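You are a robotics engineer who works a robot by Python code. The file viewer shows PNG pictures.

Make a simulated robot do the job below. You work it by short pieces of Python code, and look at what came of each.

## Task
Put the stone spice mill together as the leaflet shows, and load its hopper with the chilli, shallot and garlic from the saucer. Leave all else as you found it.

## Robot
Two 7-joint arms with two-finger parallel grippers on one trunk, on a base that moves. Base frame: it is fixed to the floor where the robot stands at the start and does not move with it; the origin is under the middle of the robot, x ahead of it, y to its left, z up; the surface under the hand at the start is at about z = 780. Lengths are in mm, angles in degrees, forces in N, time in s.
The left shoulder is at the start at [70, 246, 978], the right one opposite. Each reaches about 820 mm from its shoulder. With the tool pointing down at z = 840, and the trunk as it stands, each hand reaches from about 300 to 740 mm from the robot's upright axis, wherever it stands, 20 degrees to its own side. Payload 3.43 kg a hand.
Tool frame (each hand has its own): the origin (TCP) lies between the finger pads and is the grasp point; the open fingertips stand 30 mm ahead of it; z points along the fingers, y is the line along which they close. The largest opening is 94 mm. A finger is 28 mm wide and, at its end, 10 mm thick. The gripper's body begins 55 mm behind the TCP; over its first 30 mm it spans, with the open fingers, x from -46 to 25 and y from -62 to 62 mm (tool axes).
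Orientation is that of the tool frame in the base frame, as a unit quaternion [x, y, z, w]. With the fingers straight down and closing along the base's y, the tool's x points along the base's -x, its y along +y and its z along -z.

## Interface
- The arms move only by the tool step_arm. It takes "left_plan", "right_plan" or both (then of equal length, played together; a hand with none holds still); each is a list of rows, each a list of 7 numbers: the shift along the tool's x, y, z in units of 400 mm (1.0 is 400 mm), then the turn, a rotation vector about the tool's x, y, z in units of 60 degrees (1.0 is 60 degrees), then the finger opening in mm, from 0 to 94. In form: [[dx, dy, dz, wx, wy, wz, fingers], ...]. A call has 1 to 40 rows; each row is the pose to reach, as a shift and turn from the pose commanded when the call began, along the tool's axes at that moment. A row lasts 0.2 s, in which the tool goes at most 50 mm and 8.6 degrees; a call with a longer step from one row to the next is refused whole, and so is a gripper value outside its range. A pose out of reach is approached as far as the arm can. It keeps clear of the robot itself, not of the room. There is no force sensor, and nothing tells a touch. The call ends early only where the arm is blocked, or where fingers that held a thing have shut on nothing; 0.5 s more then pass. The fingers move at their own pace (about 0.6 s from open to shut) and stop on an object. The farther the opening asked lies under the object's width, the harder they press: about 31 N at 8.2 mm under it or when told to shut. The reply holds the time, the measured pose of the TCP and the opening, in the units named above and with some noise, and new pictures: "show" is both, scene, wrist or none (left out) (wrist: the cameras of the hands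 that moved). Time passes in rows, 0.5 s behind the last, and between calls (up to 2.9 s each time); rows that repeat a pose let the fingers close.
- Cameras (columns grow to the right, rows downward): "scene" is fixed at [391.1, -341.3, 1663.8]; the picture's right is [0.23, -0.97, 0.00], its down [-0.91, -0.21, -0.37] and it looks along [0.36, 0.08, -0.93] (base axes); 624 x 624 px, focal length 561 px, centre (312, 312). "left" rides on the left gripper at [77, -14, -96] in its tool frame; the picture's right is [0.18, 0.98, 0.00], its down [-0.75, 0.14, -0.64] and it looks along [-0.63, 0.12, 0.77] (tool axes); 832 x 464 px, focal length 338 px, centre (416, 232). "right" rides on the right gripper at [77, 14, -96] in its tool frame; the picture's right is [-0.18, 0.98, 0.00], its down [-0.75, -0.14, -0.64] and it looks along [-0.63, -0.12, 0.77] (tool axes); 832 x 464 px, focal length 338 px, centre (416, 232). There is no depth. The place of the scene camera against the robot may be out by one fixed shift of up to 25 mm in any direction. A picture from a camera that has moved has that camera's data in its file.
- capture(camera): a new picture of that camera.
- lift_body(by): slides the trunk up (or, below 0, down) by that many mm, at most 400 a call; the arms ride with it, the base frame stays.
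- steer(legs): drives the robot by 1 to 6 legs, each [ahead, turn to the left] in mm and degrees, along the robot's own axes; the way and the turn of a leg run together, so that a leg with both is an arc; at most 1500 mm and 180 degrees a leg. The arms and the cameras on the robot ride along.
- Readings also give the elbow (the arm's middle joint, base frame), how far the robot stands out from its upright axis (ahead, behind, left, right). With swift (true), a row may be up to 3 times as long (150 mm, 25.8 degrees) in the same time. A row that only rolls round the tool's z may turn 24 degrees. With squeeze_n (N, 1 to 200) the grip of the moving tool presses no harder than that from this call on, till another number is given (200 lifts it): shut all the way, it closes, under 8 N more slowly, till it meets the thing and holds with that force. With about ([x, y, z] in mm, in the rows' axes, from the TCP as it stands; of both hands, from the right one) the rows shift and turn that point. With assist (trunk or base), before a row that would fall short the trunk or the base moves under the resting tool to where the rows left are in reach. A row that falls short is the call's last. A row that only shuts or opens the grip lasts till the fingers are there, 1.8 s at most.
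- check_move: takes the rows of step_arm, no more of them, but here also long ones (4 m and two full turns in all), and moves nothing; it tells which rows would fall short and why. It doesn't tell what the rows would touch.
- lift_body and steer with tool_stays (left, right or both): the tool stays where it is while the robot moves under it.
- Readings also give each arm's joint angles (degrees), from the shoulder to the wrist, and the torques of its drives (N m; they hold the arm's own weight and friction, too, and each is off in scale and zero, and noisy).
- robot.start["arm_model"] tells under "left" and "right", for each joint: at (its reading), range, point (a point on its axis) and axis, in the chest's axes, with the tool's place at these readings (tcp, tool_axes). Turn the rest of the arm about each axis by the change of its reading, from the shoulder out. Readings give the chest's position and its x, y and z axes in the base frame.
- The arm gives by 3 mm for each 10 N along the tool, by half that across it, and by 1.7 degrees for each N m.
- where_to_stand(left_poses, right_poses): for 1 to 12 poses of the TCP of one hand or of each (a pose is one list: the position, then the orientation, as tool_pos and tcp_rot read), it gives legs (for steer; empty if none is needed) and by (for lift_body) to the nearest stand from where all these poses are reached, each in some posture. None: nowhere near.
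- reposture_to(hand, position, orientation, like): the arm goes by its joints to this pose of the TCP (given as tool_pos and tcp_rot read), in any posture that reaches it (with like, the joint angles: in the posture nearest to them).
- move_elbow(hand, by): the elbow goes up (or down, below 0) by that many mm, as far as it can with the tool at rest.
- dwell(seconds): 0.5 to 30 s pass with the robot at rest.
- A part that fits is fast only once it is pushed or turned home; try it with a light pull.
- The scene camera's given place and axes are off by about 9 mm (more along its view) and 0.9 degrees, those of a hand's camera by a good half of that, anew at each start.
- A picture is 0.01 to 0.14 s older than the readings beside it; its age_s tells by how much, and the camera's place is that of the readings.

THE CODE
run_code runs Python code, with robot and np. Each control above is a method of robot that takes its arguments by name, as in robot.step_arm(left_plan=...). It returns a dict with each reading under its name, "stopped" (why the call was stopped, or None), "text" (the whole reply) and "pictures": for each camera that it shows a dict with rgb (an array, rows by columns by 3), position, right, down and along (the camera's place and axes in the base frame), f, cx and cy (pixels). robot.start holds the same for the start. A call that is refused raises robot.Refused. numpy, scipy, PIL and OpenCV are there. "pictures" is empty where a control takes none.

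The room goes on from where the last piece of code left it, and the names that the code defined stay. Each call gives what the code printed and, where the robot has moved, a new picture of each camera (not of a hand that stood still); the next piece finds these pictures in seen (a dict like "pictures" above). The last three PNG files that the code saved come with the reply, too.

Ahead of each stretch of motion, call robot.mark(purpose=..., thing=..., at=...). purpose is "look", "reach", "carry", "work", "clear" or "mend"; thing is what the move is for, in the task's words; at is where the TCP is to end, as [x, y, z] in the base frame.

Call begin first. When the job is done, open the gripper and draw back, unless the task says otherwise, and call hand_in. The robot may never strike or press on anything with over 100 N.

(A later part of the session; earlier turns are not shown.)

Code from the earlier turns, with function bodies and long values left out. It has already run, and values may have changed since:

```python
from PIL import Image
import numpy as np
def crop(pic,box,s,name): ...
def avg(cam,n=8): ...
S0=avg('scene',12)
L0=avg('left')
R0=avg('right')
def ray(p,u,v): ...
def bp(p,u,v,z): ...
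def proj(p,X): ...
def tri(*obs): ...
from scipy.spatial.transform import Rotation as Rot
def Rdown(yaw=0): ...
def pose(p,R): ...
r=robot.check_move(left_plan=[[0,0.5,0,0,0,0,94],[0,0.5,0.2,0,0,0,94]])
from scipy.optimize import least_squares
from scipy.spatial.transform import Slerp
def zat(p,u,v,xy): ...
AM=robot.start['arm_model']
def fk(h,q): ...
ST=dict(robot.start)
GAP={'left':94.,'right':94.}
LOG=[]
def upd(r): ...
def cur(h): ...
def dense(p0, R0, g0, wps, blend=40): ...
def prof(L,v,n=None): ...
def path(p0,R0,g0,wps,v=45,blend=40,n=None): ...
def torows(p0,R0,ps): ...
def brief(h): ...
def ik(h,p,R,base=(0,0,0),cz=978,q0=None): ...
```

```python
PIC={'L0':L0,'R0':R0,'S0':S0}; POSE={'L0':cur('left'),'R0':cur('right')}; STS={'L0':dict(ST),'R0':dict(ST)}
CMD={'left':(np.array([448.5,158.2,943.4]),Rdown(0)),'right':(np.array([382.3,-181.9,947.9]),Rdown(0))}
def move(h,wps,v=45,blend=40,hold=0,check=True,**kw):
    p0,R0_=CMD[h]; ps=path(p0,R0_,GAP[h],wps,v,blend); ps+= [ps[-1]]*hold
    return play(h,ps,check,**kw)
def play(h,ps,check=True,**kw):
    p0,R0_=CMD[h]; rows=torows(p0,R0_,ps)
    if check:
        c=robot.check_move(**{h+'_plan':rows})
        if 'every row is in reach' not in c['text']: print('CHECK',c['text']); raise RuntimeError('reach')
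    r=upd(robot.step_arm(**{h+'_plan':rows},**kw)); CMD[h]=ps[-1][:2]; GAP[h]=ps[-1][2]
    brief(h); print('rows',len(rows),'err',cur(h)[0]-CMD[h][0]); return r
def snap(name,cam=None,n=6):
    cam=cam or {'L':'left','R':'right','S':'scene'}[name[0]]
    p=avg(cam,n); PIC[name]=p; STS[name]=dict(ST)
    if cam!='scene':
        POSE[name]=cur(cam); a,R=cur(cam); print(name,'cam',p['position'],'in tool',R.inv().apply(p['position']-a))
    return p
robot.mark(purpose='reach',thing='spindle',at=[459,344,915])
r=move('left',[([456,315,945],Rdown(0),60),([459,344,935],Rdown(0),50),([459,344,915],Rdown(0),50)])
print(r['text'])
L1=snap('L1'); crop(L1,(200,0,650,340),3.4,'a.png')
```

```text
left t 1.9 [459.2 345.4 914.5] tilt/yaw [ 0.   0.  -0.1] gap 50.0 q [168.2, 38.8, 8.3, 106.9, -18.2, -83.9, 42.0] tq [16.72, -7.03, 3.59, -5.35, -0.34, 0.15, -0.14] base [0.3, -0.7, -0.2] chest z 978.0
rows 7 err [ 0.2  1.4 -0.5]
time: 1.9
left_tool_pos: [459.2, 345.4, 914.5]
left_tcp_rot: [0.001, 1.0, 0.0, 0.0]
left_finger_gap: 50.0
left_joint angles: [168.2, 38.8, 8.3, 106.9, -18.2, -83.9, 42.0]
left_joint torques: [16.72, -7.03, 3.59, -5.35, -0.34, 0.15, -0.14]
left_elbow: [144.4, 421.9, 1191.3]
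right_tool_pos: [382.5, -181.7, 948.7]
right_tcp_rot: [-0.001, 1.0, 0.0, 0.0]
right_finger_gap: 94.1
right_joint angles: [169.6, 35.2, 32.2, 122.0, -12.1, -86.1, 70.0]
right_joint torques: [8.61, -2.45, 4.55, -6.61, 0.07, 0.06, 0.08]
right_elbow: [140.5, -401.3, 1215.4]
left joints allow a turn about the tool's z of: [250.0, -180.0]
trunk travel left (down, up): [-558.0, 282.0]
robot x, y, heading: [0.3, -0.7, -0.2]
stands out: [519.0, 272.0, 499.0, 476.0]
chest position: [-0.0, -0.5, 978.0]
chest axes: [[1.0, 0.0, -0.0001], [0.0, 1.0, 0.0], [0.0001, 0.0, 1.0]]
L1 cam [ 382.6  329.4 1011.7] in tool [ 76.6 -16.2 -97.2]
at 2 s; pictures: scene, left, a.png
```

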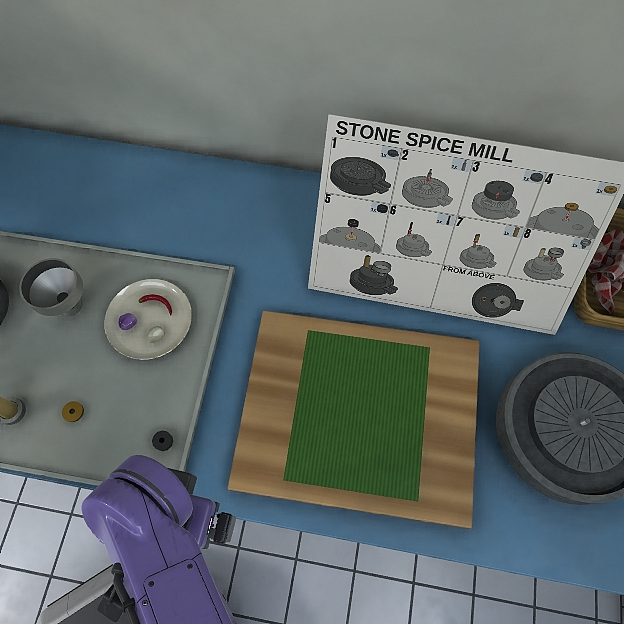

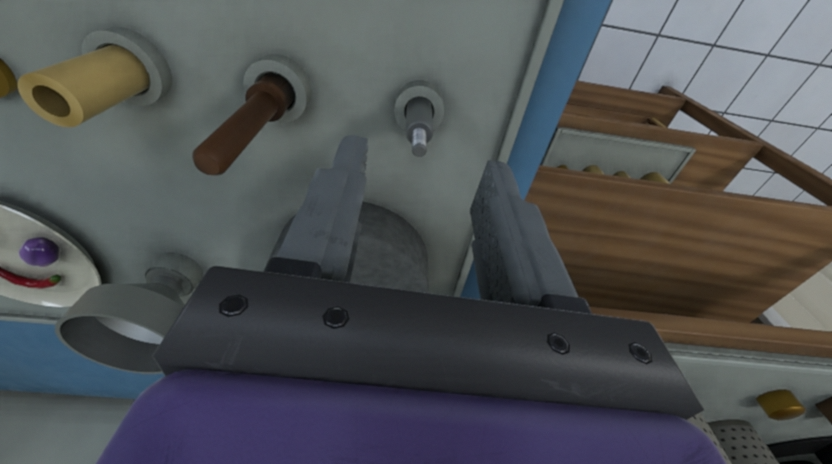

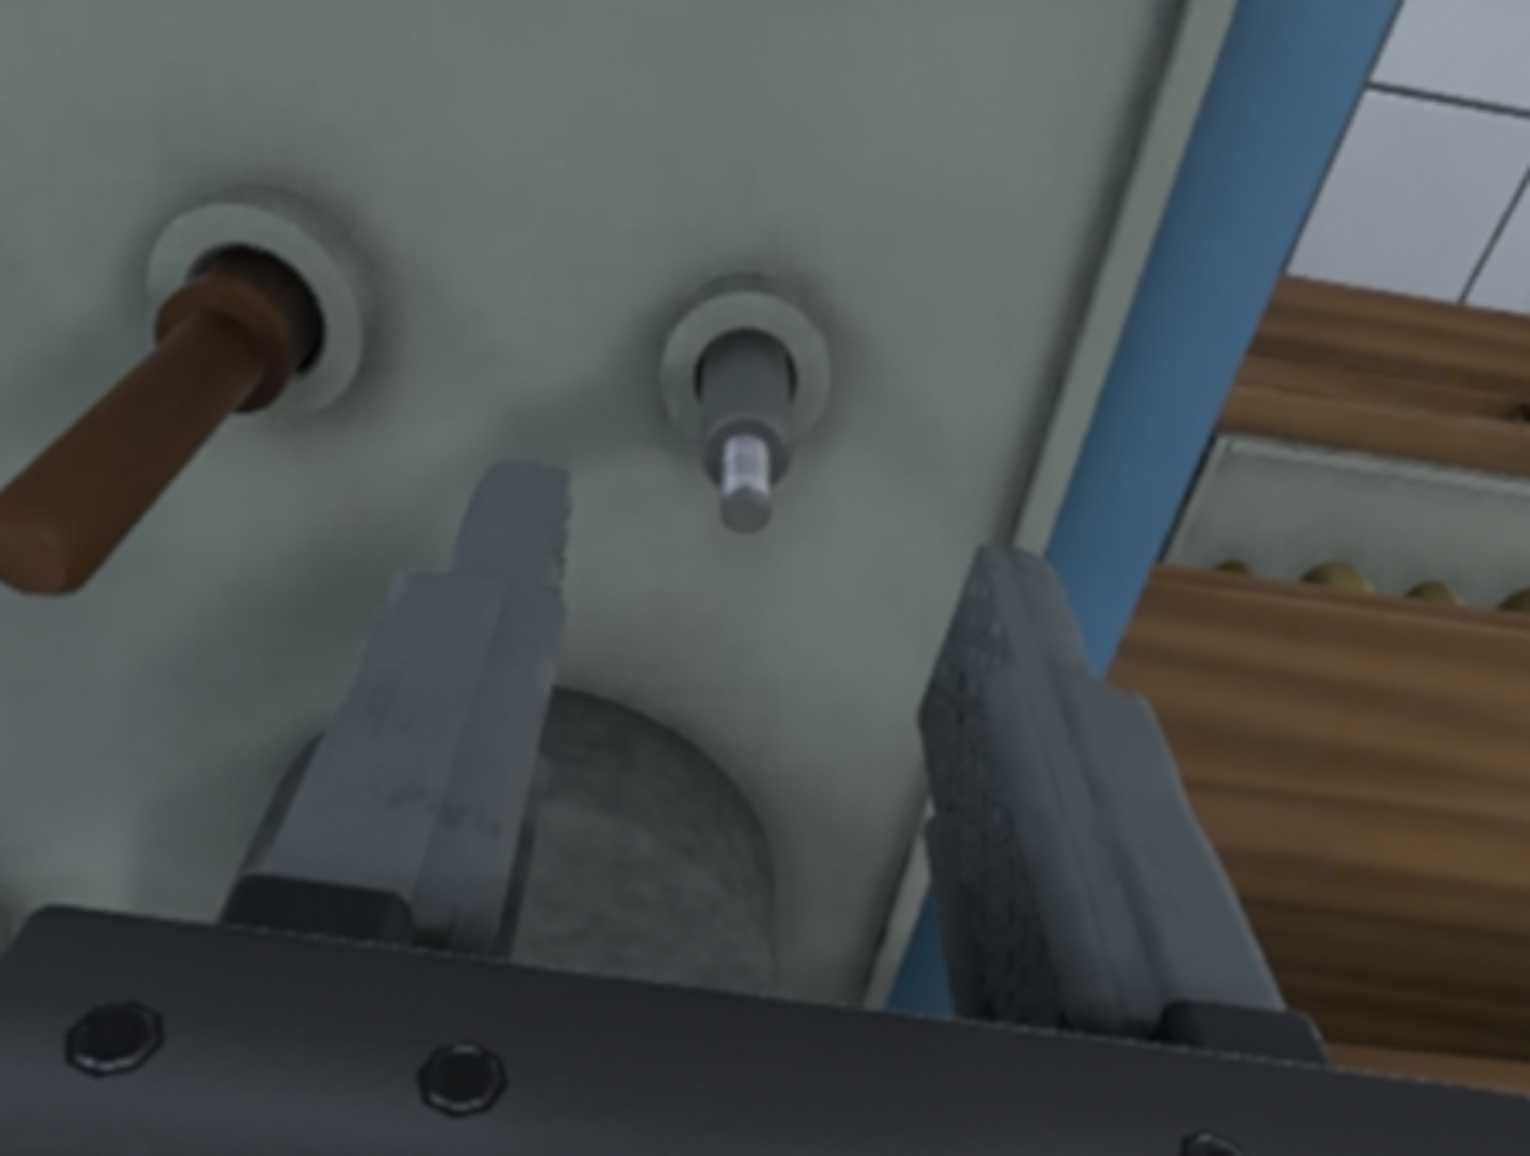

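```python
def fkw(h,st):
    a,R,_=fk(h,st[h+'_joint angles']); C=np.array(st['chest axes']).T
    return C@a+st['chest position'],Rot.from_matrix(C)*R
for k in('L0','L1'):
    a,R=fkw('left',STS[k]); print(a,(R*Rdown().inv()).as_euler('xyz',degrees=True),PIC[k]['position']-a,[list(PIC[k][j]) for j in('right','along')])
for n,a,b in [('sp top',(687.8,192),(419.3,149.8)),('sp sh',(672,177),(419.2,135)),('sp hold',(648,154.5),(419.3,110)),('peg top',(583,205),(208,162)),('peg hold',(539.3,140.5),(274.5,91.5)),('sleeve top',(423,157.5),(50.5,101))]:
    print(n,tri((L0,*a),(L1,*b)))
def grid(pic,box,s,name,pts=None,gain=1.0,step=10):
    from PIL import ImageDraw
    a=np.clip(pic['rgb'].astype(float)*gain,0,255).astype(np.uint8)
    im=Image.fromarray(a).crop(box); im=im.resize((int(im.width*s),int(im.height*s)),Image.BICUBIC); d=ImageDraw.Draw(im)
    for x in range((box[0]//step+1)*step,box[2],step):
        d.line([((x-box[0])*s,0),((x-box[0])*s,8)],fill='yellow'); d.text(((x-box[0])*s-8,10),str(x),fill='yellow')
    for y in range((box[1]//step+1)*step,box[3],step):
        d.line([(0,(y-box[1])*s),(8,(y-box[1])*s)],fill='yellow'); d.text((10,(y-box[1])*s-5),str(y),fill='yellow')
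    for i,Q in enumerate(pts or []):
        col=['red','lime','cyan','yellow','magenta','orange'][i%6]
        for u,v in np.atleast_2d(Q):
            x,y=(u-box[0])*s,(v-box[1])*s; d.ellipse([x-1.2,y-1.2,x+1.2,y+1.2],fill=col)
    if name: im.save(name)
    return im
def circ(c,r,n=72,a0=0,a1=360):
    t=np.radians(np.linspace(a0,a1,n,endpoint=(a1-a0<360))); return np.array(c,float)+np.stack([r*np.cos(t),r*np.sin(t),0*t],1)
def fingerpts(g):
    return np.array([[x,s*g/2,z] for s in(-1,1) for x,z in [(x,30) for x in np.linspace(-14,14,15)]+[(x,z) for x in(-14,14) for z in np.linspace(-20,30,26)]])
a,R=CMD['left']; a=L1['position']-R.apply([77,-14,-96])
grid(L1,(250,70,600,310),4.4,'a.png',[proj(L1,a+R.apply(fingerpts(50))),proj(L1,circ([622,313,786],62)),proj(L1,circ([622,313,830],62))],1.5)
a=L0['position']-R.apply([77,-14,-96])
grid(L0,(250,70,600,310),4.4,'b.png',[proj(L0,a+R.apply(fingerpts(94))),proj(L0,circ([622,313,786],62)),proj(L0,circ([622,313,830],62))],1.5)
```

```text
[448.7 158.2 944.2] [ 0.  -0.1 -0. ] [-77.4 -13.1  95.1] [[np.float64(-0.1834), np.float64(0.9831000000000001), np.float64(0.00020000000000000004)], [np.float64(0.6307), np.float64(0.1178), np.float64(-0.7671)]]
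[458.6 343.9 915.7] [ 0.   0.  -0.1] [-76.  -14.5  96. ] [[np.float64(-0.18300000000000002), np.float64(0.9831), np.float64(-0.0005)], [np.float64(0.6302), np.float64(0.1169), np.float64(-0.7676)]]
sp top (array([460.2, 345.6, 849.9]), [np.float64(0.3230327960532021), np.float64(0.32303279605333723)])
sp sh (array([460.1, 345.6, 831.3]), [np.float64(0.5907222077289155), np.float64(0.5907222077290718)])
sp hold (array([458.8, 345.6, 798.2]), [np.float64(0.07137424239602855), np.float64(0.0713742423960525)])
peg top (array([463.3, 257.2, 885.3]), [np.float64(1.4295292592862505), np.float64(1.4295292592862965)])
peg hold (array([463.3, 256.9, 799.3]), [np.float64(0.14684765398040275), np.float64(0.1468476539805054)])
sleeve top (array([468.9, 167.8, 847.5]), [np.float64(0.2895095277821474), np.float64(0.28950952778215977)])
at 2 s; pictures: a.png, b.png
```

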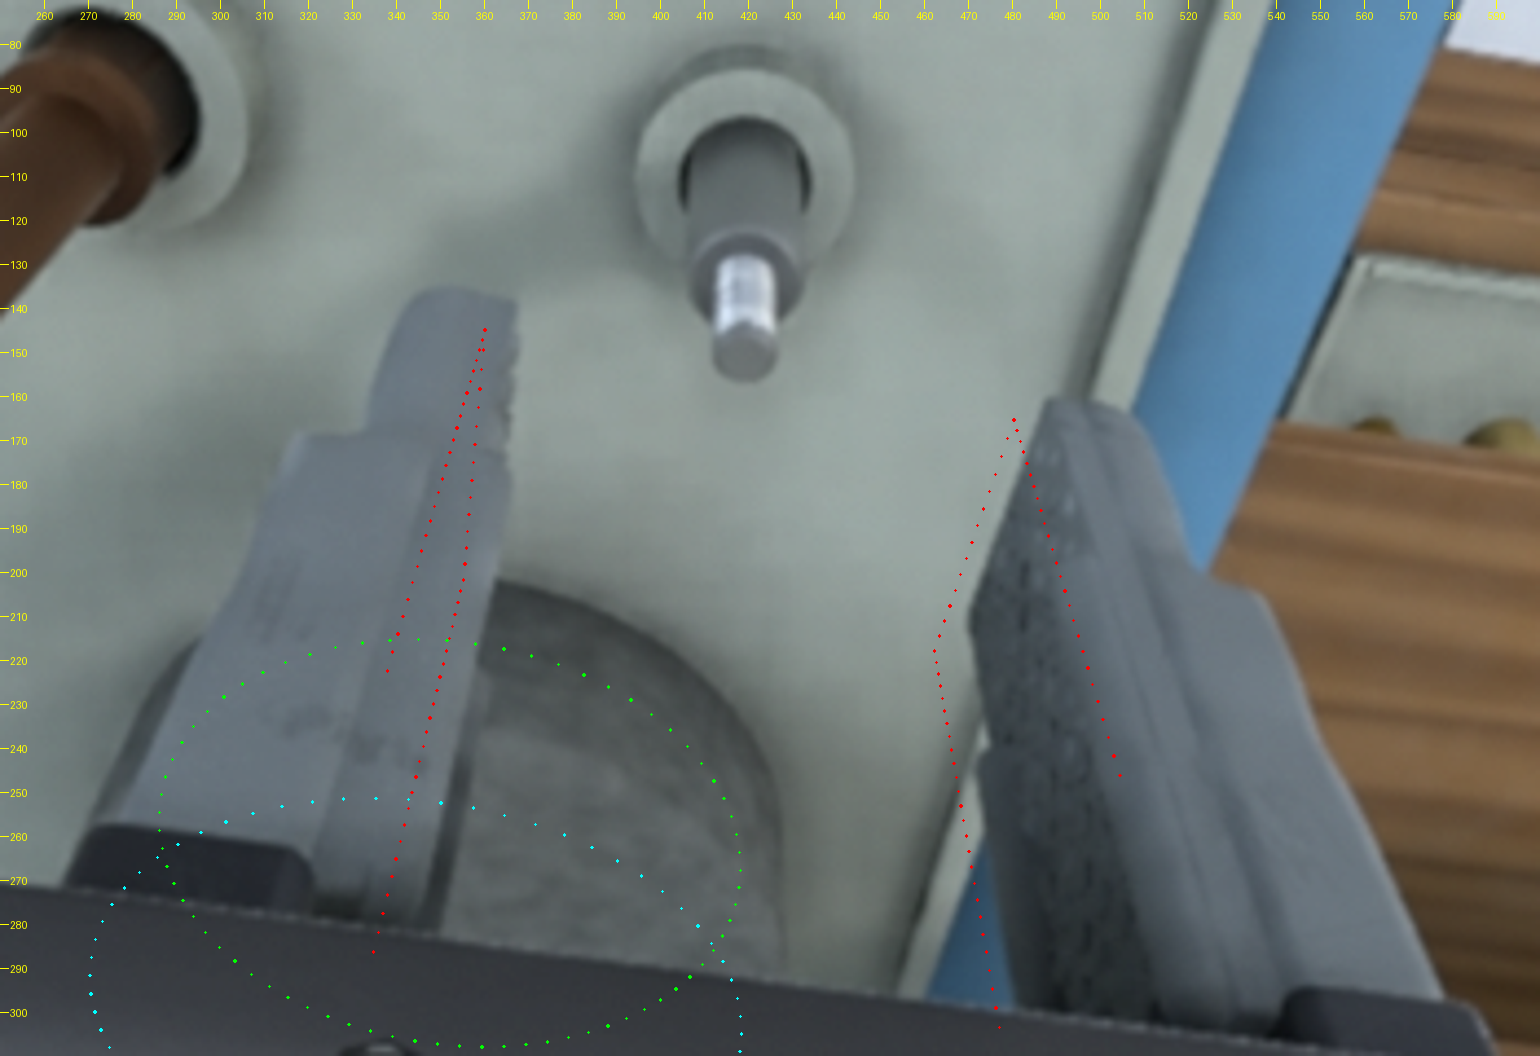

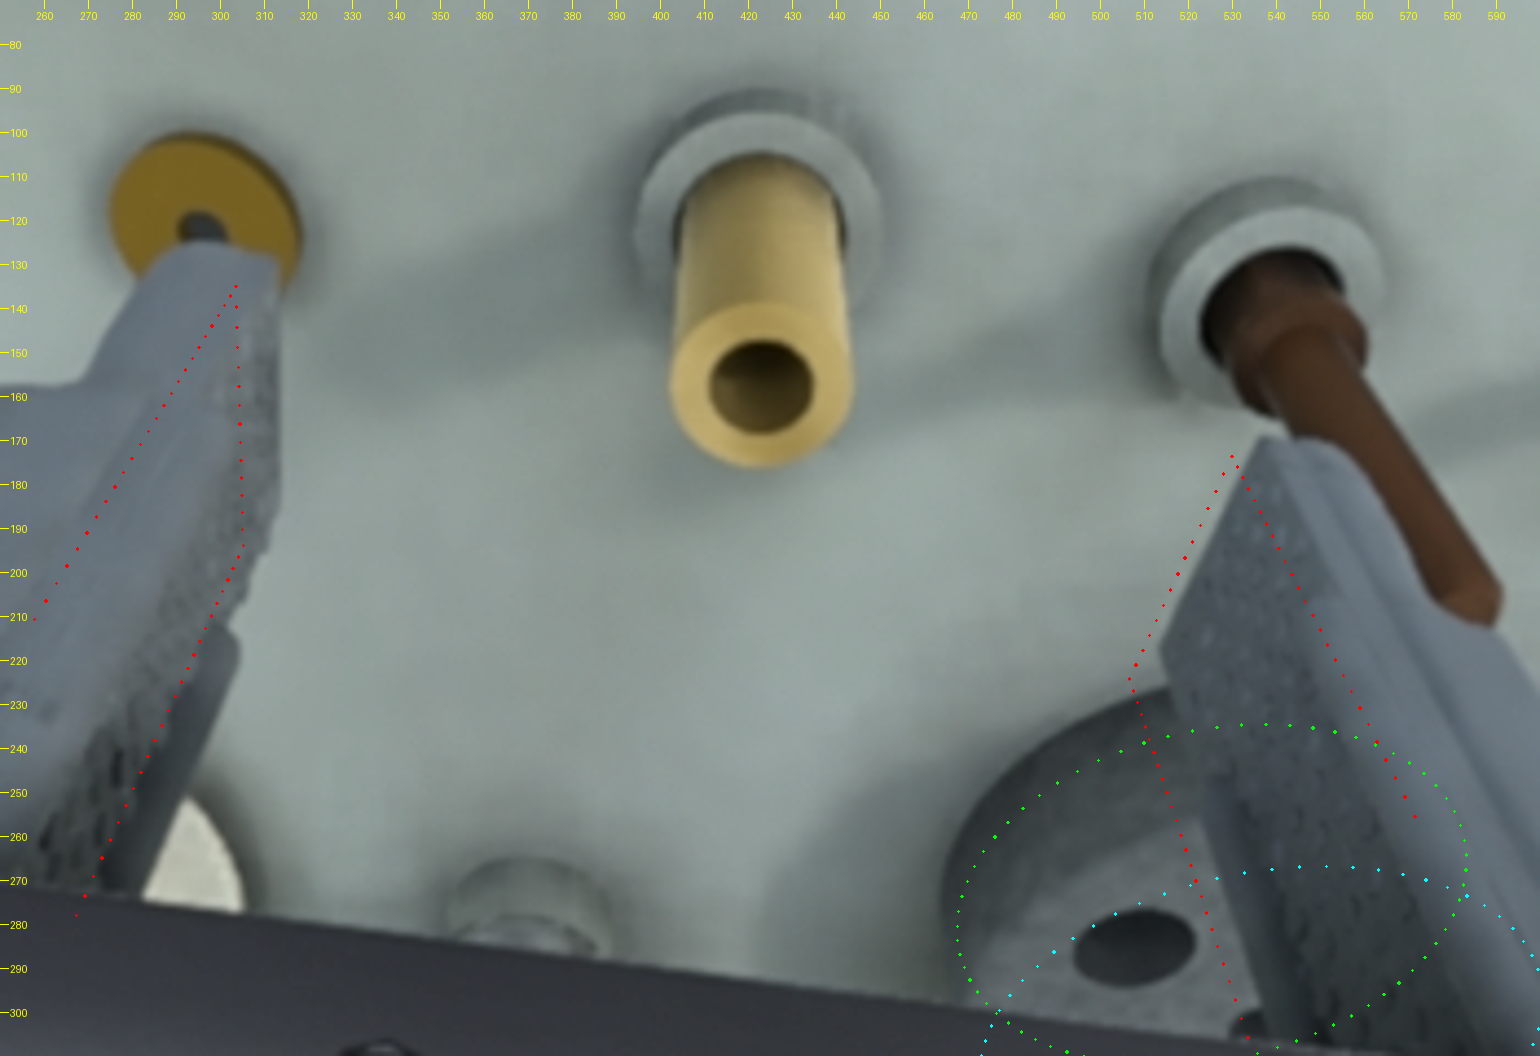

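```python
from scipy.ndimage import map_coordinates, gaussian_filter
from scipy.sparse import lil_matrix
PAR={}; PRI={}; OBS={}; VP={}
def par(n,v,s): PAR[n]=np.atleast_1d(np.array(v,float)); PRI[n]=(PAR[n].copy(),np.ones(len(PAR[n]))*np.array(s,float))
def mount(sy):
    al=np.array([-0.6305,0.1172*sy,0.7673]); al/=np.linalg.norm(al); ri=np.cross(al,[0,0,1.]); ri/=np.linalg.norm(ri); ri*=np.sign(ri[1]); dn=np.cross(al,ri)
    return np.array([77,-14.*sy,-96]),np.stack([ri,dn,al],1)
MNT={'L':mount(1),'R':mount(-1)}; print(MNT['L'][1].T*1000,MNT['R'][1].T*1000)
par('mL',[0]*6,[3,3,3,.4,.4,.4]); par('mR',[0]*6,[3,3,3,.4,.4,.4]); par('mS',[0]*6,[12,12,15,.7,.7,.7])
HN={'L':'left','R':'right'}
def addview(n,cmd=None,sig=0.35,base=None):
    h=HN[n[0]]; a,R=fkw(h,STS[n]); p=PIC[n]; Rt=POSE[n][1]
    Rc=Rot.from_matrix(np.stack([p['right'],p['down'],p['along']],1)@MNT[n[0]][1].T)
    c=p['position']-Rt.apply(MNT[n[0]][0]); t=POSE[n][0]
    print(n,'fk',a,'read',t-a,'cam',c-a,'cmd',None if cmd is None else cmd-a, 'rot',np.degrees((Rt*R.inv()).as_rotvec()).round(2).tolist(),np.degrees((Rc*R.inv()).as_rotvec()).round(2).tolist())
    pos=(a*4+t+c)/6 if cmd is None else (a*4+t+c+np.array(cmd)*4)/10
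    VP[n]=(pos,Rot.concatenate([R,Rt,Rc]).mean(),base); par('v'+n,[0]*6,[sig]*3+[.05]*3)
def toolpose(n):
    a,R,b=VP[n]; d=PAR['v'+n]; a=a+d[:3]; R=Rot.from_rotvec(np.radians(d[3:]))*R
    if b:
        e=PAR[b]; c=np.r_[STS[n]['robot x, y, heading'][:2],0]; Rb=Rot.from_euler('z',e[2],degrees=True); a=Rb.apply(a-c)+c+[e[0],e[1],0]; R=Rb*R
    return a,R
def cam(n,tool=False):
    p=PIC[n]; m=PAR['m'+n[0]]; dR=Rot.from_rotvec(np.radians(m[3:])).as_matrix()
    if n[0]=='S': o=p['position']+m[:3]; M=np.stack([p['right'],p['down'],p['along']],1)@dR
    else:
        o=MNT[n[0]][0]+m[:3]; M=MNT[n[0]][1]@dR
        if not tool: a,R=toolpose(n); o=a+R.apply(o); M=R.as_matrix()@M
    return dict(position=o,right=M[:,0],down=M[:,1],along=M[:,2],f=p['f'],cx=p['cx'],cy=p['cy'],rgb=p['rgb'],rgbf=p['rgbf'])
def rays(c,U):
    U=np.atleast_2d(U); D=c['along']+np.outer((U[:,0]-c['cx'])/c['f'],c['right'])+np.outer((U[:,1]-c['cy'])/c['f'],c['down']); return D
def res_circ(c,U,C,r,nrm=(0,0,1.)):
    nrm=np.array(nrm,float)
    def g(U):
        D=rays(c,U); X=c['position']+D*(((C-c['position'])@nrm)/(D@nrm))[:,None]; return np.linalg.norm(X-C,axis=1)-r
    a=g(U); return a/np.hypot(g(U+[.1,0])-a,g(U+[0,.1])-a)*0.1
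def res_cyl(c,U,C,r,ax=(0,0,1.)):
    def g(U):
        N=np.cross(rays(c,U),ax); N/=np.linalg.norm(N,axis=1)[:,None]; return np.abs(N@(C-c['position']))-r
    a=g(U); return a/np.hypot(g(U+[.1,0])-a,g(U+[0,.1])-a)*0.1
def edgesearch(pic,Q,N,w=2.5,thr=1.5):
    im=pic['rgbf']; ts=np.arange(-w-.5,w+.51,0.1); out=[]
    for q,nn in zip(Q,N):
        X=q+ts[:,None]*nn
        if X.min()<1 or X[:,0].max()>im.shape[1]-1 or X[:,1].max()>im.shape[0]-1: continue
        tn=np.array([-nn[1],nn[0]])
        pr=np.mean([[map_coordinates(im[...,k],[(X+tn*o)[:,1]-.5,(X+tn*o)[:,0]-.5],order=1) for k in range(3)] for o in(-1,-.5,0,.5,1)],0)
        gr=np.linalg.norm(gaussian_filter(pr,(0,5),order=(0,1),mode='nearest'),axis=0)*10; i=np.argmax(gr[4:-4])+4
        if 5<=i<len(ts)-5 and gr[i]>thr: out.append(X[i])
    return np.array(out).reshape(-1,2)
def arcs(c,C,r,rngs,dens=2.5):
    n=np.linalg.norm(np.diff(proj(c,circ(C,r,72)),axis=0),axis=1).sum()/dens; n=min(max(n,24),160)
    t=np.radians(np.concatenate([np.linspace(a,b,max(2,int(n*(b-a)/360))) for a,b in rngs]))
    f=lambda t: proj(c,np.array(C)+np.stack([r*np.cos(t),r*np.sin(t),0*t],1))
    Q=f(t); T=f(t+1e-3)-Q; T/=np.linalg.norm(T,axis=1)[:,None]; return Q,np.stack([-T[:,1],T[:,0]],1)
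def findcirc(n,uv,z,r,rngs=[(0,360)],w=2.5,tool=False,fixr=False,thr=1.5):
    c=cam(n,tool); C=bp(c,*uv,z) if len(uv)==2 else np.array(uv,float); x=np.r_[C[:2],r]; x0=x.copy()
    for it in range(3):
        U=edgesearch(c,*arcs(c,[x[0],x[1],z],x[2],rngs),w if it==0 else min(w,1.5),thr)
        s=least_squares(lambda x:np.r_[res_circ(c,U,np.array([x[0],x[1],z]),x[2]),(x-x0)*[.1,.1,50 if fixr else .3]],x,loss='soft_l1',f_scale=.3); x=s.x
    rr=s.fun[:-3]; U=U[np.abs(rr)<0.8]
    print(n,'circ',x.round(2).tolist(),'z',z,'n',len(U),'/',len(rr),'rms',round(float(np.sqrt(np.mean(rr[np.abs(rr)<.8]**2))),2)); return U
# an observation: kind, view, data, names
def ocirc(n,ax,zr,U,tool=False): OBS[(n,zr,'c')]=('c',n,U,(ax,zr),tool)
def opt(n,pt,uv,s=1.0): OBS[(n,pt,'p')]=('p',n,np.array(uv,float),(pt,),s)
def ofing(n,X,uv,s=1.0): OBS[(n,tuple(X),'f')]=('f',n,np.array(uv,float),(np.array(X,float),),s)
def resid1(o,cams):
    k,n=o[:2]; tool=(k=='f') or (k=='c' and o[4])
    if k=='x': return o[2]()
    if (n,tool) not in cams: cams[(n,tool)]=cam(n,tool)
    c=cams[(n,tool)]
    if k=='c':
        z,r=PAR[o[3][1]]; return res_circ(c,o[2],np.r_[PAR[o[3][0]],z],r)/0.25*min(1,np.sqrt(8/len(o[2])))
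    if k=='p': return (proj(c,PAR[o[3][0]])-o[2])/o[4]
    if k=='f': return (proj(c,o[3][0])-o[2])/o[4]
def solve(free=None,show=True):
    ns=list(PAR) if free is None else list(free); ix=np.r_[0,np.cumsum([len(PAR[n]) for n in ns])]
    def deps(o):
        if o[0]=='x': return set(o[3])
        d={'m'+o[1][0]}|{x for x in o[3] if isinstance(x,str)}
        if o[1][0]!='S' and o[0]!='f': d|={'v'+o[1],VP[o[1]][2]}
        return d
    ks=[k for k in OBS if deps(OBS[k])&set(ns)]; os_=[OBS[k] for k in ks]; dp=[deps(o) for o in os_]
    for it in range(12):
        cams={}; r0=[resid1(o,cams) for o in os_]; io=np.r_[0,np.cumsum([len(r) for r in r0])]; J=np.zeros((io[-1],ix[-1]))
        for j,n in enumerate(ns):
            ii=[i for i in range(len(os_)) if n in dp[i]]
            for k in range(len(PAR[n])):
                PAR[n][k]+=1e-3; cams={}
                for i in ii: J[io[i]:io[i+1],ix[j]+k]=(resid1(os_[i],cams)-r0[i])/1e-3
                PAR[n][k]-=1e-3
        r=np.concatenate(r0); w=1/np.sqrt(1+(r/2)**2); W=np.concatenate([1/PRI[n][1]**2 for n in ns]); e=np.concatenate([PAR[n]-PRI[n][0] for n in ns])
        Hs=J.T@(J*w[:,None])+np.diag(W); dx=-np.linalg.solve(Hs,J.T@(w*r)+W*e)
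        for j,n in enumerate(ns): PAR[n]+=dx[ix[j]:ix[j+1]]
        if np.abs(dx).max()<0.01: break
    sd=np.sqrt(np.diag(np.linalg.inv(Hs)))
    for j,n in enumerate(ns):
        if show is True and n[0]!='v' or (show is not True and show and any(n.startswith(s) for s in show)): print(n,PAR[n].round(2).tolist(),'+-',sd[ix[j]:ix[j+1]].round(2).tolist())
    print('bad',[(k,round(float(np.linalg.norm(r)),1)) for k,r in zip(ks,r0) if np.linalg.norm(r)>4])
addview('L0',[448.5,158.2,943.4]); addview('L1',[459,344,915]); addview('R0',[382.3,-181.9,947.9])
def obj(n,xy,**zr):
    par(n,xy,30)
    for k,v in zr.items(): par(n+'_'+k,v,[30,10])
obj('sph',[459,345],o=(798,16),i=(798,9.5)); obj('spt',[460,345],t=(850,3.8)); obj('sps',[460,345],t=(831,7.3)); obj('pgh',[463,257],o=(798,18),i=(798,11.5))
obj('slh',[466,167],o=(798,20),i=(798,14)); obj('slt',[467,167],o=(850,12.5),i=(850,7.2))
def C_(n,ax,k,uv,rngs=[(0,360)],**kw):
    z,r=PAR[ax+'_'+k]; U=findcirc(n,uv if uv is not None else np.r_[PAR[ax],z],z,r,rngs,**kw); ocirc(n,ax,ax+'_'+k,U,kw.get('tool',False)); return U
def showobs(n,box,s,name,gain=1.5,extra=[]): return grid(PIC[n],box,s,name,[o[2] for o in OBS.values() if o[1]==n and o[0]!='x']+extra,gain)
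C_('L1','sph','o',(419.3,110.5),[(70,300)]);C_('L1','sph','i',(419.3,111),[(90,290)]);C_('L1','spt','t',(419.3,149.8),w=1.5);C_('L1','sps','t',(419.3,135),[(-80,-35),(55,100)],w=1.5)
C_('L0','sph','o',(649,154),[(150,330)]);C_('L0','sph','i',(648.5,155),[(170,320)]);C_('L0','spt','t',(687.5,192),[(-10,150)],w=1.5)
C_('L1','pgh','o',(275,91),[(30,250)]);C_('L1','pgh','i',(275,92),[(60,220)]);C_('L0','pgh','o',(539,140),[(140,330)]);C_('L0','pgh','i',(539,140.5),[(150,320)])
C_('L0','slh','o',(422.3,121),[(100,290)]);C_('L1','slh','o',(123,67),[(30,200)]);C_('L0','slt','i',(423,157.7));C_('L1','slt','i',(51,101));C_('L0','slt','o',(423,157.5),[(-80,100)]);C_('L1','slt','o',(51,101),[(200,380)])
for n,g,L in [('L1',50,[(1,-1,367.3,138.5),(1,1,488,160.5),(-1,1,470,211)]),('L0',94,[(1,-1,313,128.5),(1,1,537,169),(-1,1,513.5,217.5)])]:
    for sx,sy,u,v in L: ofing(n,[13.7*sx,g/2*sy,30],(u,v),1.2)
solve()
showobs('L1',(0,20,460,180),3.4,'a.png');showobs('L0',(380,70,720,230),4.5,'b.png')
grid(R0,(230,100,640,290),3.8,'c.png',[proj(cam('R0',True),fingerpts(94))],1.5)
```

```text
[[ 182.8  983.2   -0. ]
 [-754.4  140.2 -641.3]
 [-630.5  117.2  767.3]] [[-182.8  983.2    0. ]
 [-754.4 -140.2 -641.3]
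 [-630.5 -117.2  767.3]]
L0 fk [448.7 158.2 944.2] read [ 0.2 -1.  -1.6] cam [-0.4  0.9 -0.9] cmd [-0.2  0.  -0.8] rot [-0.02, 0.07, 0.04] [-0.01, 0.05, 0.08]
L1 fk [458.6 343.9 915.7] read [ 0.6  1.5 -1.2] cam [ 1.  -0.6  0. ] cmd [ 0.4  0.1 -0.7] rot [-0.01, -0.04, -0.03] [-0.05, -0.02, 0.1]
R0 fk [ 382.  -182.4  947.2] read [0.4 0.7 1.5] cam [ 2.3  1.6 -0.2] cmd [0.3 0.5 0.7] rot [-0.03, 0.02, 0.0] [0.03, -0.04, -0.11]
L1 circ [459.16, 346.47, 15.74] z 798.0 n 39 / 39 rms 0.13
L1 circ [459.28, 346.51, 9.61] z 798.0 n 20 / 20 rms 0.1
L1 circ [460.02, 346.26, 3.85] z 850.0 n 24 / 24 rms 0.19
L1 circ [459.42, 346.46, 7.29] z 831.0 n 6 / 6 rms 0.25
L0 circ [460.09, 344.71, 15.75] z 798.0 n 23 / 23 rms 0.11
L0 circ [460.29, 345.04, 9.59] z 798.0 n 12 / 12 rms 0.09
L0 circ [461.89, 346.62, 3.05] z 850.0 n 10 / 10 rms 0.1
L1 circ [463.92, 257.67, 18.61] z 798.0 n 47 / 47 rms 0.1
L1 circ [464.05, 257.47, 12.29] z 798.0 n 22 / 22 rms 0.1
L0 circ [464.82, 256.61, 18.76] z 798.0 n 30 / 30 rms 0.1
L0 circ [464.92, 256.79, 12.19] z 798.0 n 18 / 18 rms 0.08
L0 circ [467.9, 166.96, 20.67] z 798.0 n 36 / 36 rms 0.14
L1 circ [467.1, 170.62, 20.55] z 798.0 n 44 / 44 rms 0.12
L0 circ [468.28, 166.59, 7.29] z 850.0 n 27 / 27 rms 0.09
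L1 circ [467.09, 171.53, 7.33] z 850.0 n 42 / 42 rms 0.14
L0 circ [468.02, 166.6, 12.83] z 850.0 n 24 / 24 rms 0.1
L1 circ [466.97, 171.36, 12.49] z 850.0 n 36 / 36 rms 0.17
mL [-1.07, -2.29, -1.45, -0.57, -0.23, -0.47] +- [0.69, 0.5, 0.78, 0.25, 0.17, 0.15]
mR [0.0, 0.0, 0.0, 0.0, 0.0, 0.0] +- [3.0, 3.0, 3.0, 0.4, 0.4, 0.4]
mS [0.0, 0.0, 0.0, 0.0, 0.0, 0.0] +- [12.0, 12.0, 15.0, 0.7, 0.7, 0.7]
sph [464.06, 343.47] +- [0.73, 0.52]
sph_o [796.36, 16.0] +- [1.09, 0.08]
sph_i [796.77, 9.74] +- [1.1, 0.08]
spt [464.26, 343.52] +- [0.65, 0.47]
spt_t [849.83, 3.91] +- [1.02, 0.05]
sps [463.09, 343.48] +- [12.03, 2.39]
sps_t [832.17, 7.35] +- [27.18, 1.11]
pgh [468.52, 253.62] +- [0.71, 0.46]
pgh_o [798.6, 18.82] +- [1.0, 0.08]
pgh_i [799.03, 12.33] +- [1.02, 0.09]
slh [473.06, 163.79] +- [0.79, 0.51]
slh_o [796.67, 21.0] +- [1.04, 0.09]
slh_i [798.0, 14.0] +- [30.0, 10.0]
slt [473.11, 163.84] +- [0.68, 0.45]
slt_o [848.9, 12.95] +- [0.99, 0.08]
slt_i [848.82, 7.52] +- [0.96, 0.04]
bad [(('L0', 'spt_t', 'c'), 5.2)]
at 2 s; pictures: a.png, b.png, c.png
```

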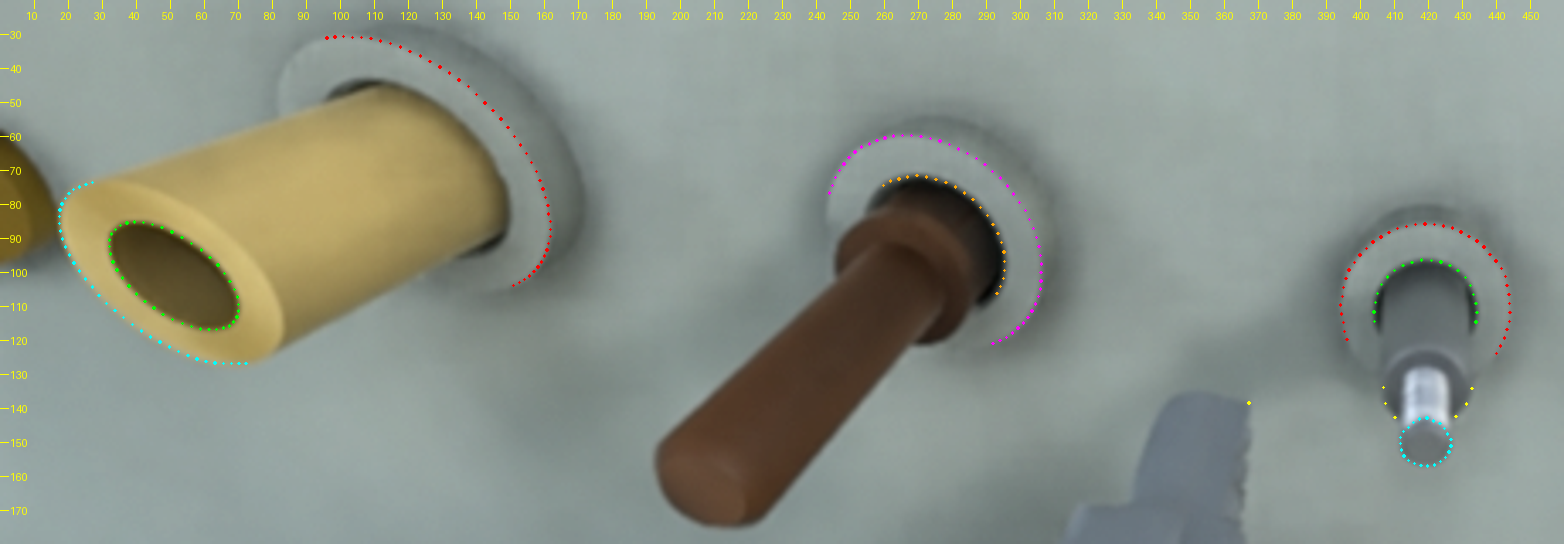

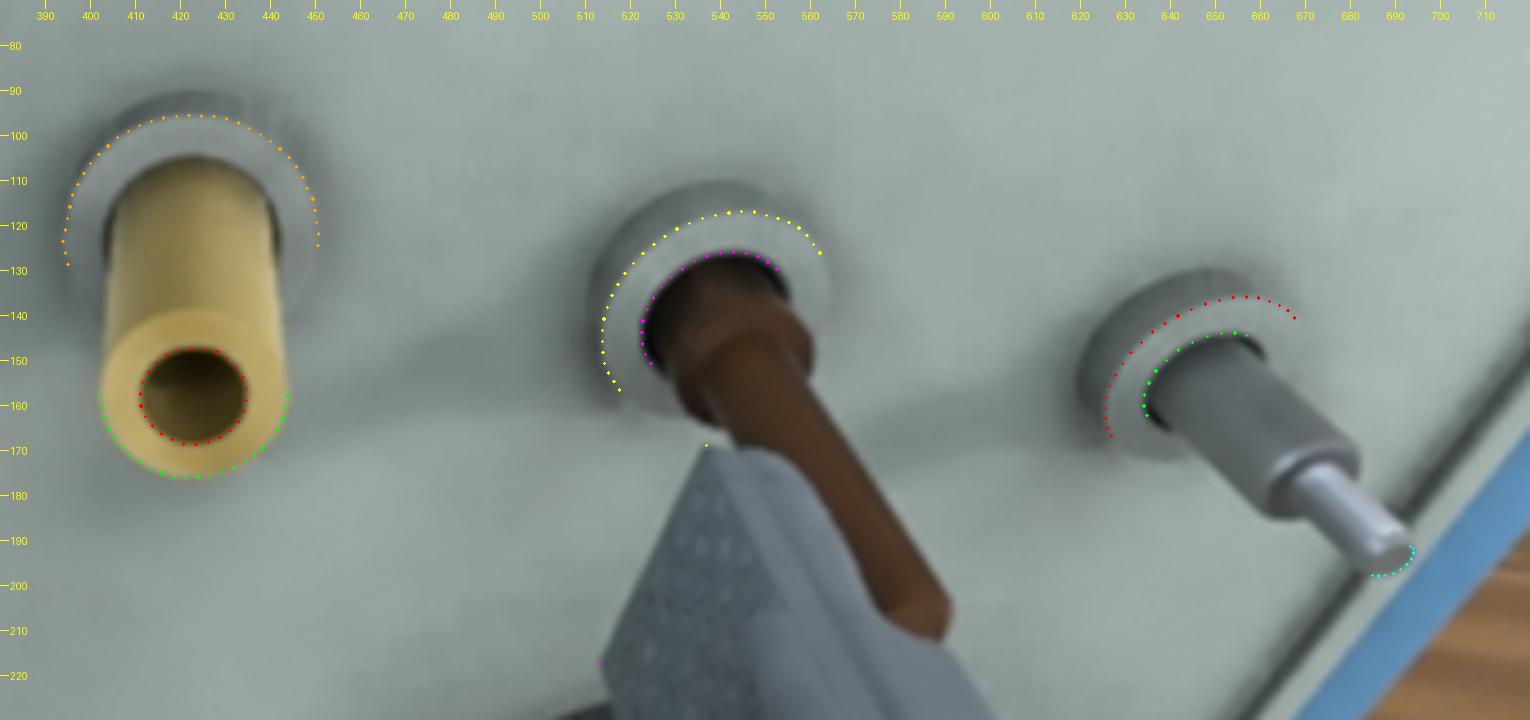

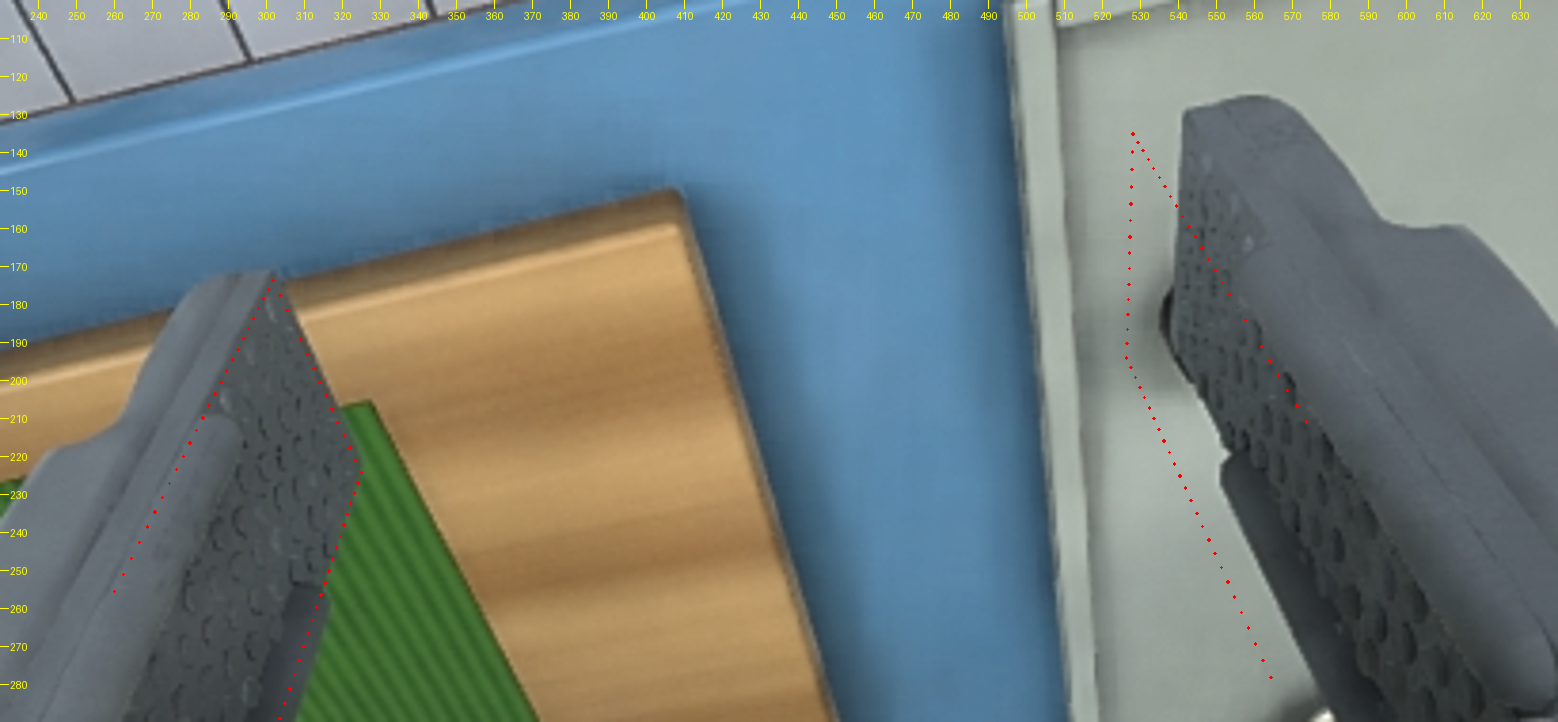

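```python
del OBS[('L0','spt_t','c')]
for sx,sy,u,v in [(1,-1,301.5,170.8),(1,1,541,129),(-1,-1,325.3,222)]: ofing('R0',[13.7*sx,47*sy,30],(u,v),1.2)
solve(show=['m','sp'])
xy=PAR['spt']
robot.mark(purpose='reach',thing='spindle',at=[float(xy[0]),float(xy[1]),840])
ps=path(*CMD['left'],GAP['left'],[([*xy,890],Rdown(0),42),([*xy,840],Rdown(0),34)],v=30)
ps+=[(ps[-1][0],ps[-1][1],34),(ps[-1][0],ps[-1][1],0)]
r=play('left',ps)
L2=snap('L2'); addview('L2',CMD['left'][0]); grid(L2,(300,80,540,310),5,'a.png',gain=1.5)
```

```text
mL [-0.95, -2.5, -1.32, -0.65, -0.16, -0.44] +- [0.69, 0.51, 0.78, 0.25, 0.17, 0.15]
mR [-4.21, -2.83, 5.1, -0.1, -0.08, 0.02] +- [0.9, 1.03, 0.87, 0.37, 0.37, 0.27]
mS [0.0, 0.0, 0.0, 0.0, 0.0, 0.0] +- [12.0, 12.0, 15.0, 0.7, 0.7, 0.7]
sph [464.04, 343.52] +- [0.73, 0.52]
sph_o [796.82, 15.97] +- [1.12, 0.08]
sph_i [797.27, 9.74] +- [1.13, 0.08]
spt [463.4, 343.38] +- [13.32, 2.64]
spt_t [851.54, 3.88] +- [26.69, 0.65]
sps [463.15, 343.52] +- [12.07, 2.43]
sps_t [832.2, 7.34] +- [27.16, 1.11]
bad []
left t 3.8 [464.4 343.  839.3] tilt/yaw [ 0.2 -0.1 -0.2] gap 15.1 q [159.8, 40.6, 7.5, 109.9, -28.7, -71.3, 40.9] tq [16.76, -7.89, 3.83, -5.0, -0.25, 0.13, -0.12] base [0.3, -0.7, -0.2] chest z 977.7
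rows 6 err [ 1.  -0.4 -0.7]
L2 cam [387.1 328.9 935.9] in tool [ 77.1 -14.  -96.8]
L2 fk [463.6 343.6 839.9] read [ 0.8 -0.6 -0.6] cam [ 0.8 -0.7  0.2] cmd [-0.2 -0.3  0.1] rot [0.11, 0.03, -0.15] [0.11, -0.05, -0.02]
at 4 s; pictures: scene, left, a.png
```

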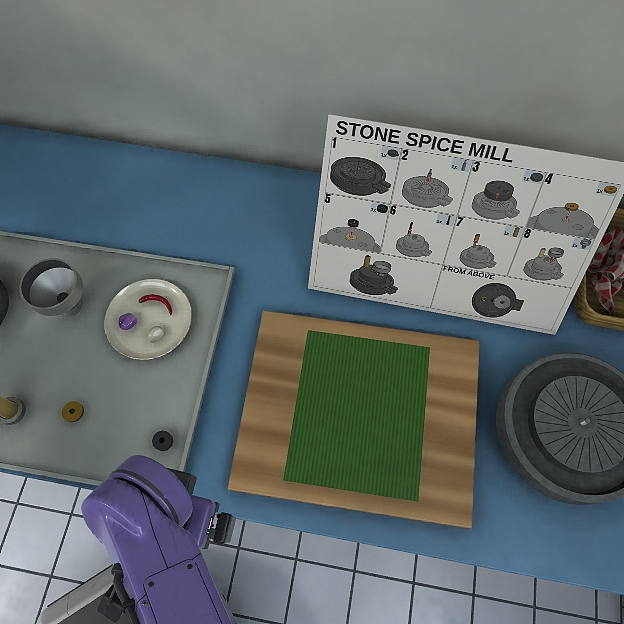

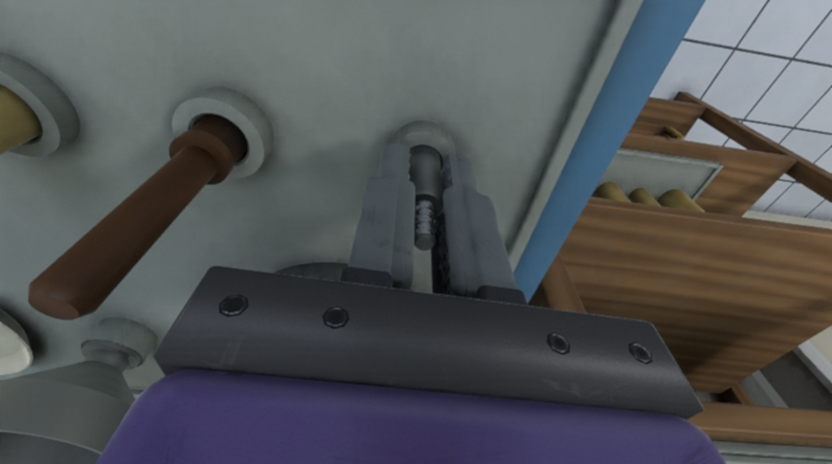

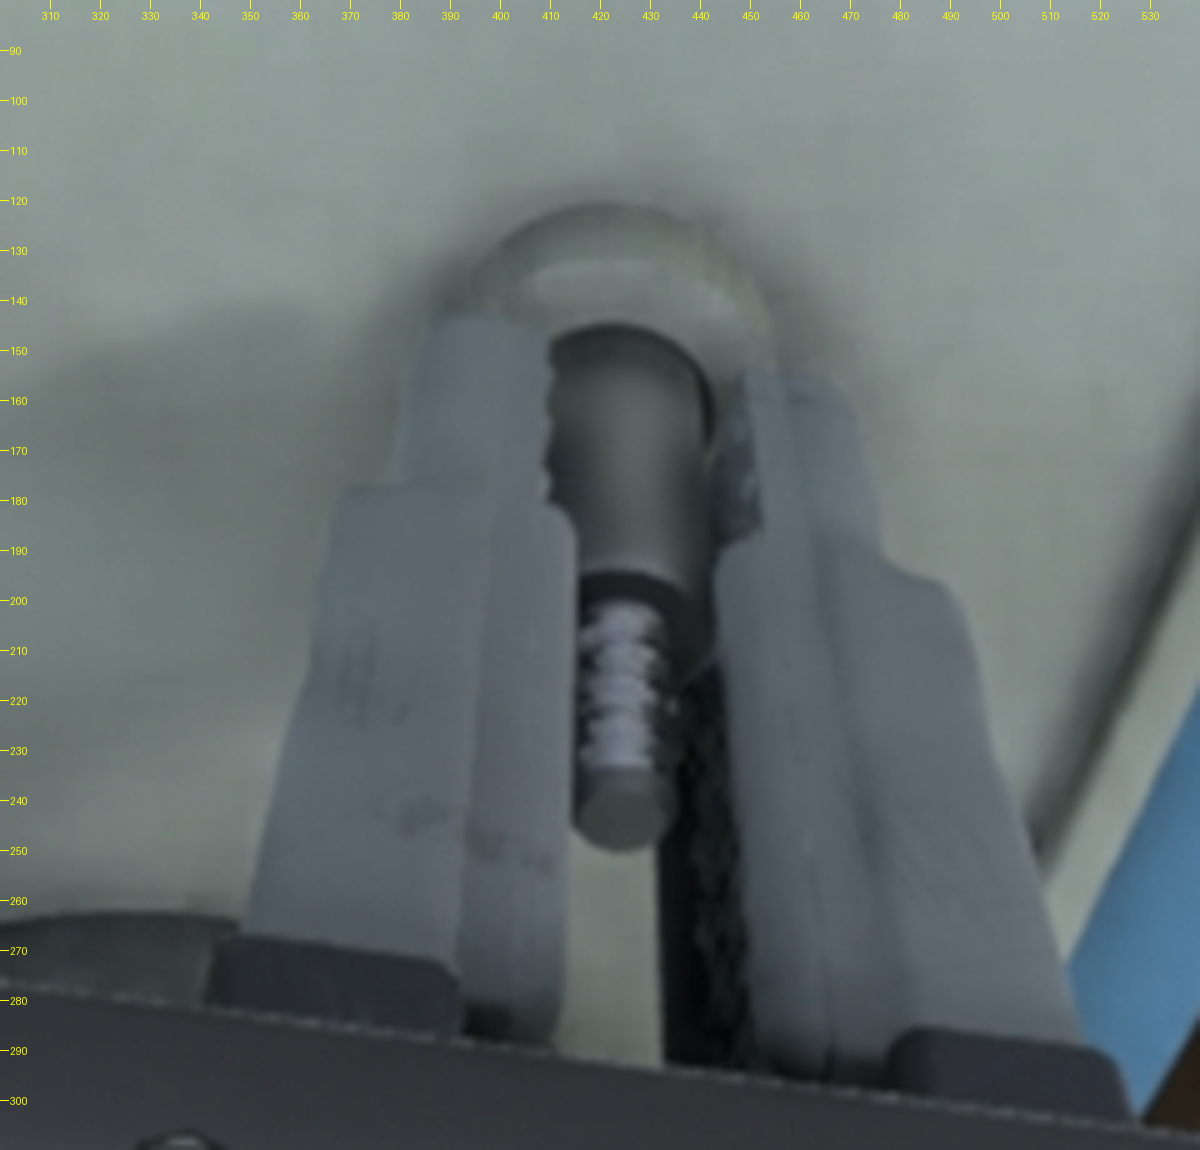

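```python
robot.mark(purpose='carry',thing='spindle',at=[550,170,1005])
r=move('left',[([*xy,985],Rdown(0),0),([550,170,1005],Rdown(0),0)],blend=50)
L3=snap('L3'); addview('L3',CMD['left'][0]); grid(L3,(440,80,680,280),6,'a.png',gain=1.8); grid(L3,(130,60,420,280),5,'b.png',gain=1.4)
for x in (850,900,930,960,1000,1100):
    print(x,robot.where_to_stand(left_poses=[pose([x,-100,1050],Rdown(0))],right_poses=[pose([x,-500,1050],Rdown(0))])['text'].replace('\n',' '))
```

```text
left t 6.3 [ 548.8  169.7 1004.4] tilt/yaw [ 0.2 -0.1 -0.2] gap 15.1 q [150.0, 11.2, 27.4, 75.0, 7.5, -98.9, 53.1] tq [22.8, -0.74, 2.35, -7.85, -0.21, 0.14, -0.12] base [0.3, -0.7, -0.2] chest z 977.8
rows 10 err [-1.2 -0.3 -0.6]
L3 cam [ 472.   156.2 1099.8] in tool [ 76.6 -13.4 -95.6]
L3 fk [ 549.7  169.5 1005.2] read [-0.9  0.2 -0.8] cam [-0.5  0.8 -1.1] cmd [ 0.3  0.5 -0.2] rot [-0.04, -0.0, -0.07] [-0.12, -0.13, 0.01]
850 legs: [[0.0, -53.1], [375.0, 0.0], [0.0, 53.1]] by: 200.0
900 legs: None by: None
930 legs: None by: None
960 legs: None by: None
1000 legs: None by: None
1100 legs: None by: None
at 6 s; pictures: scene, left, a.png, b.png
```

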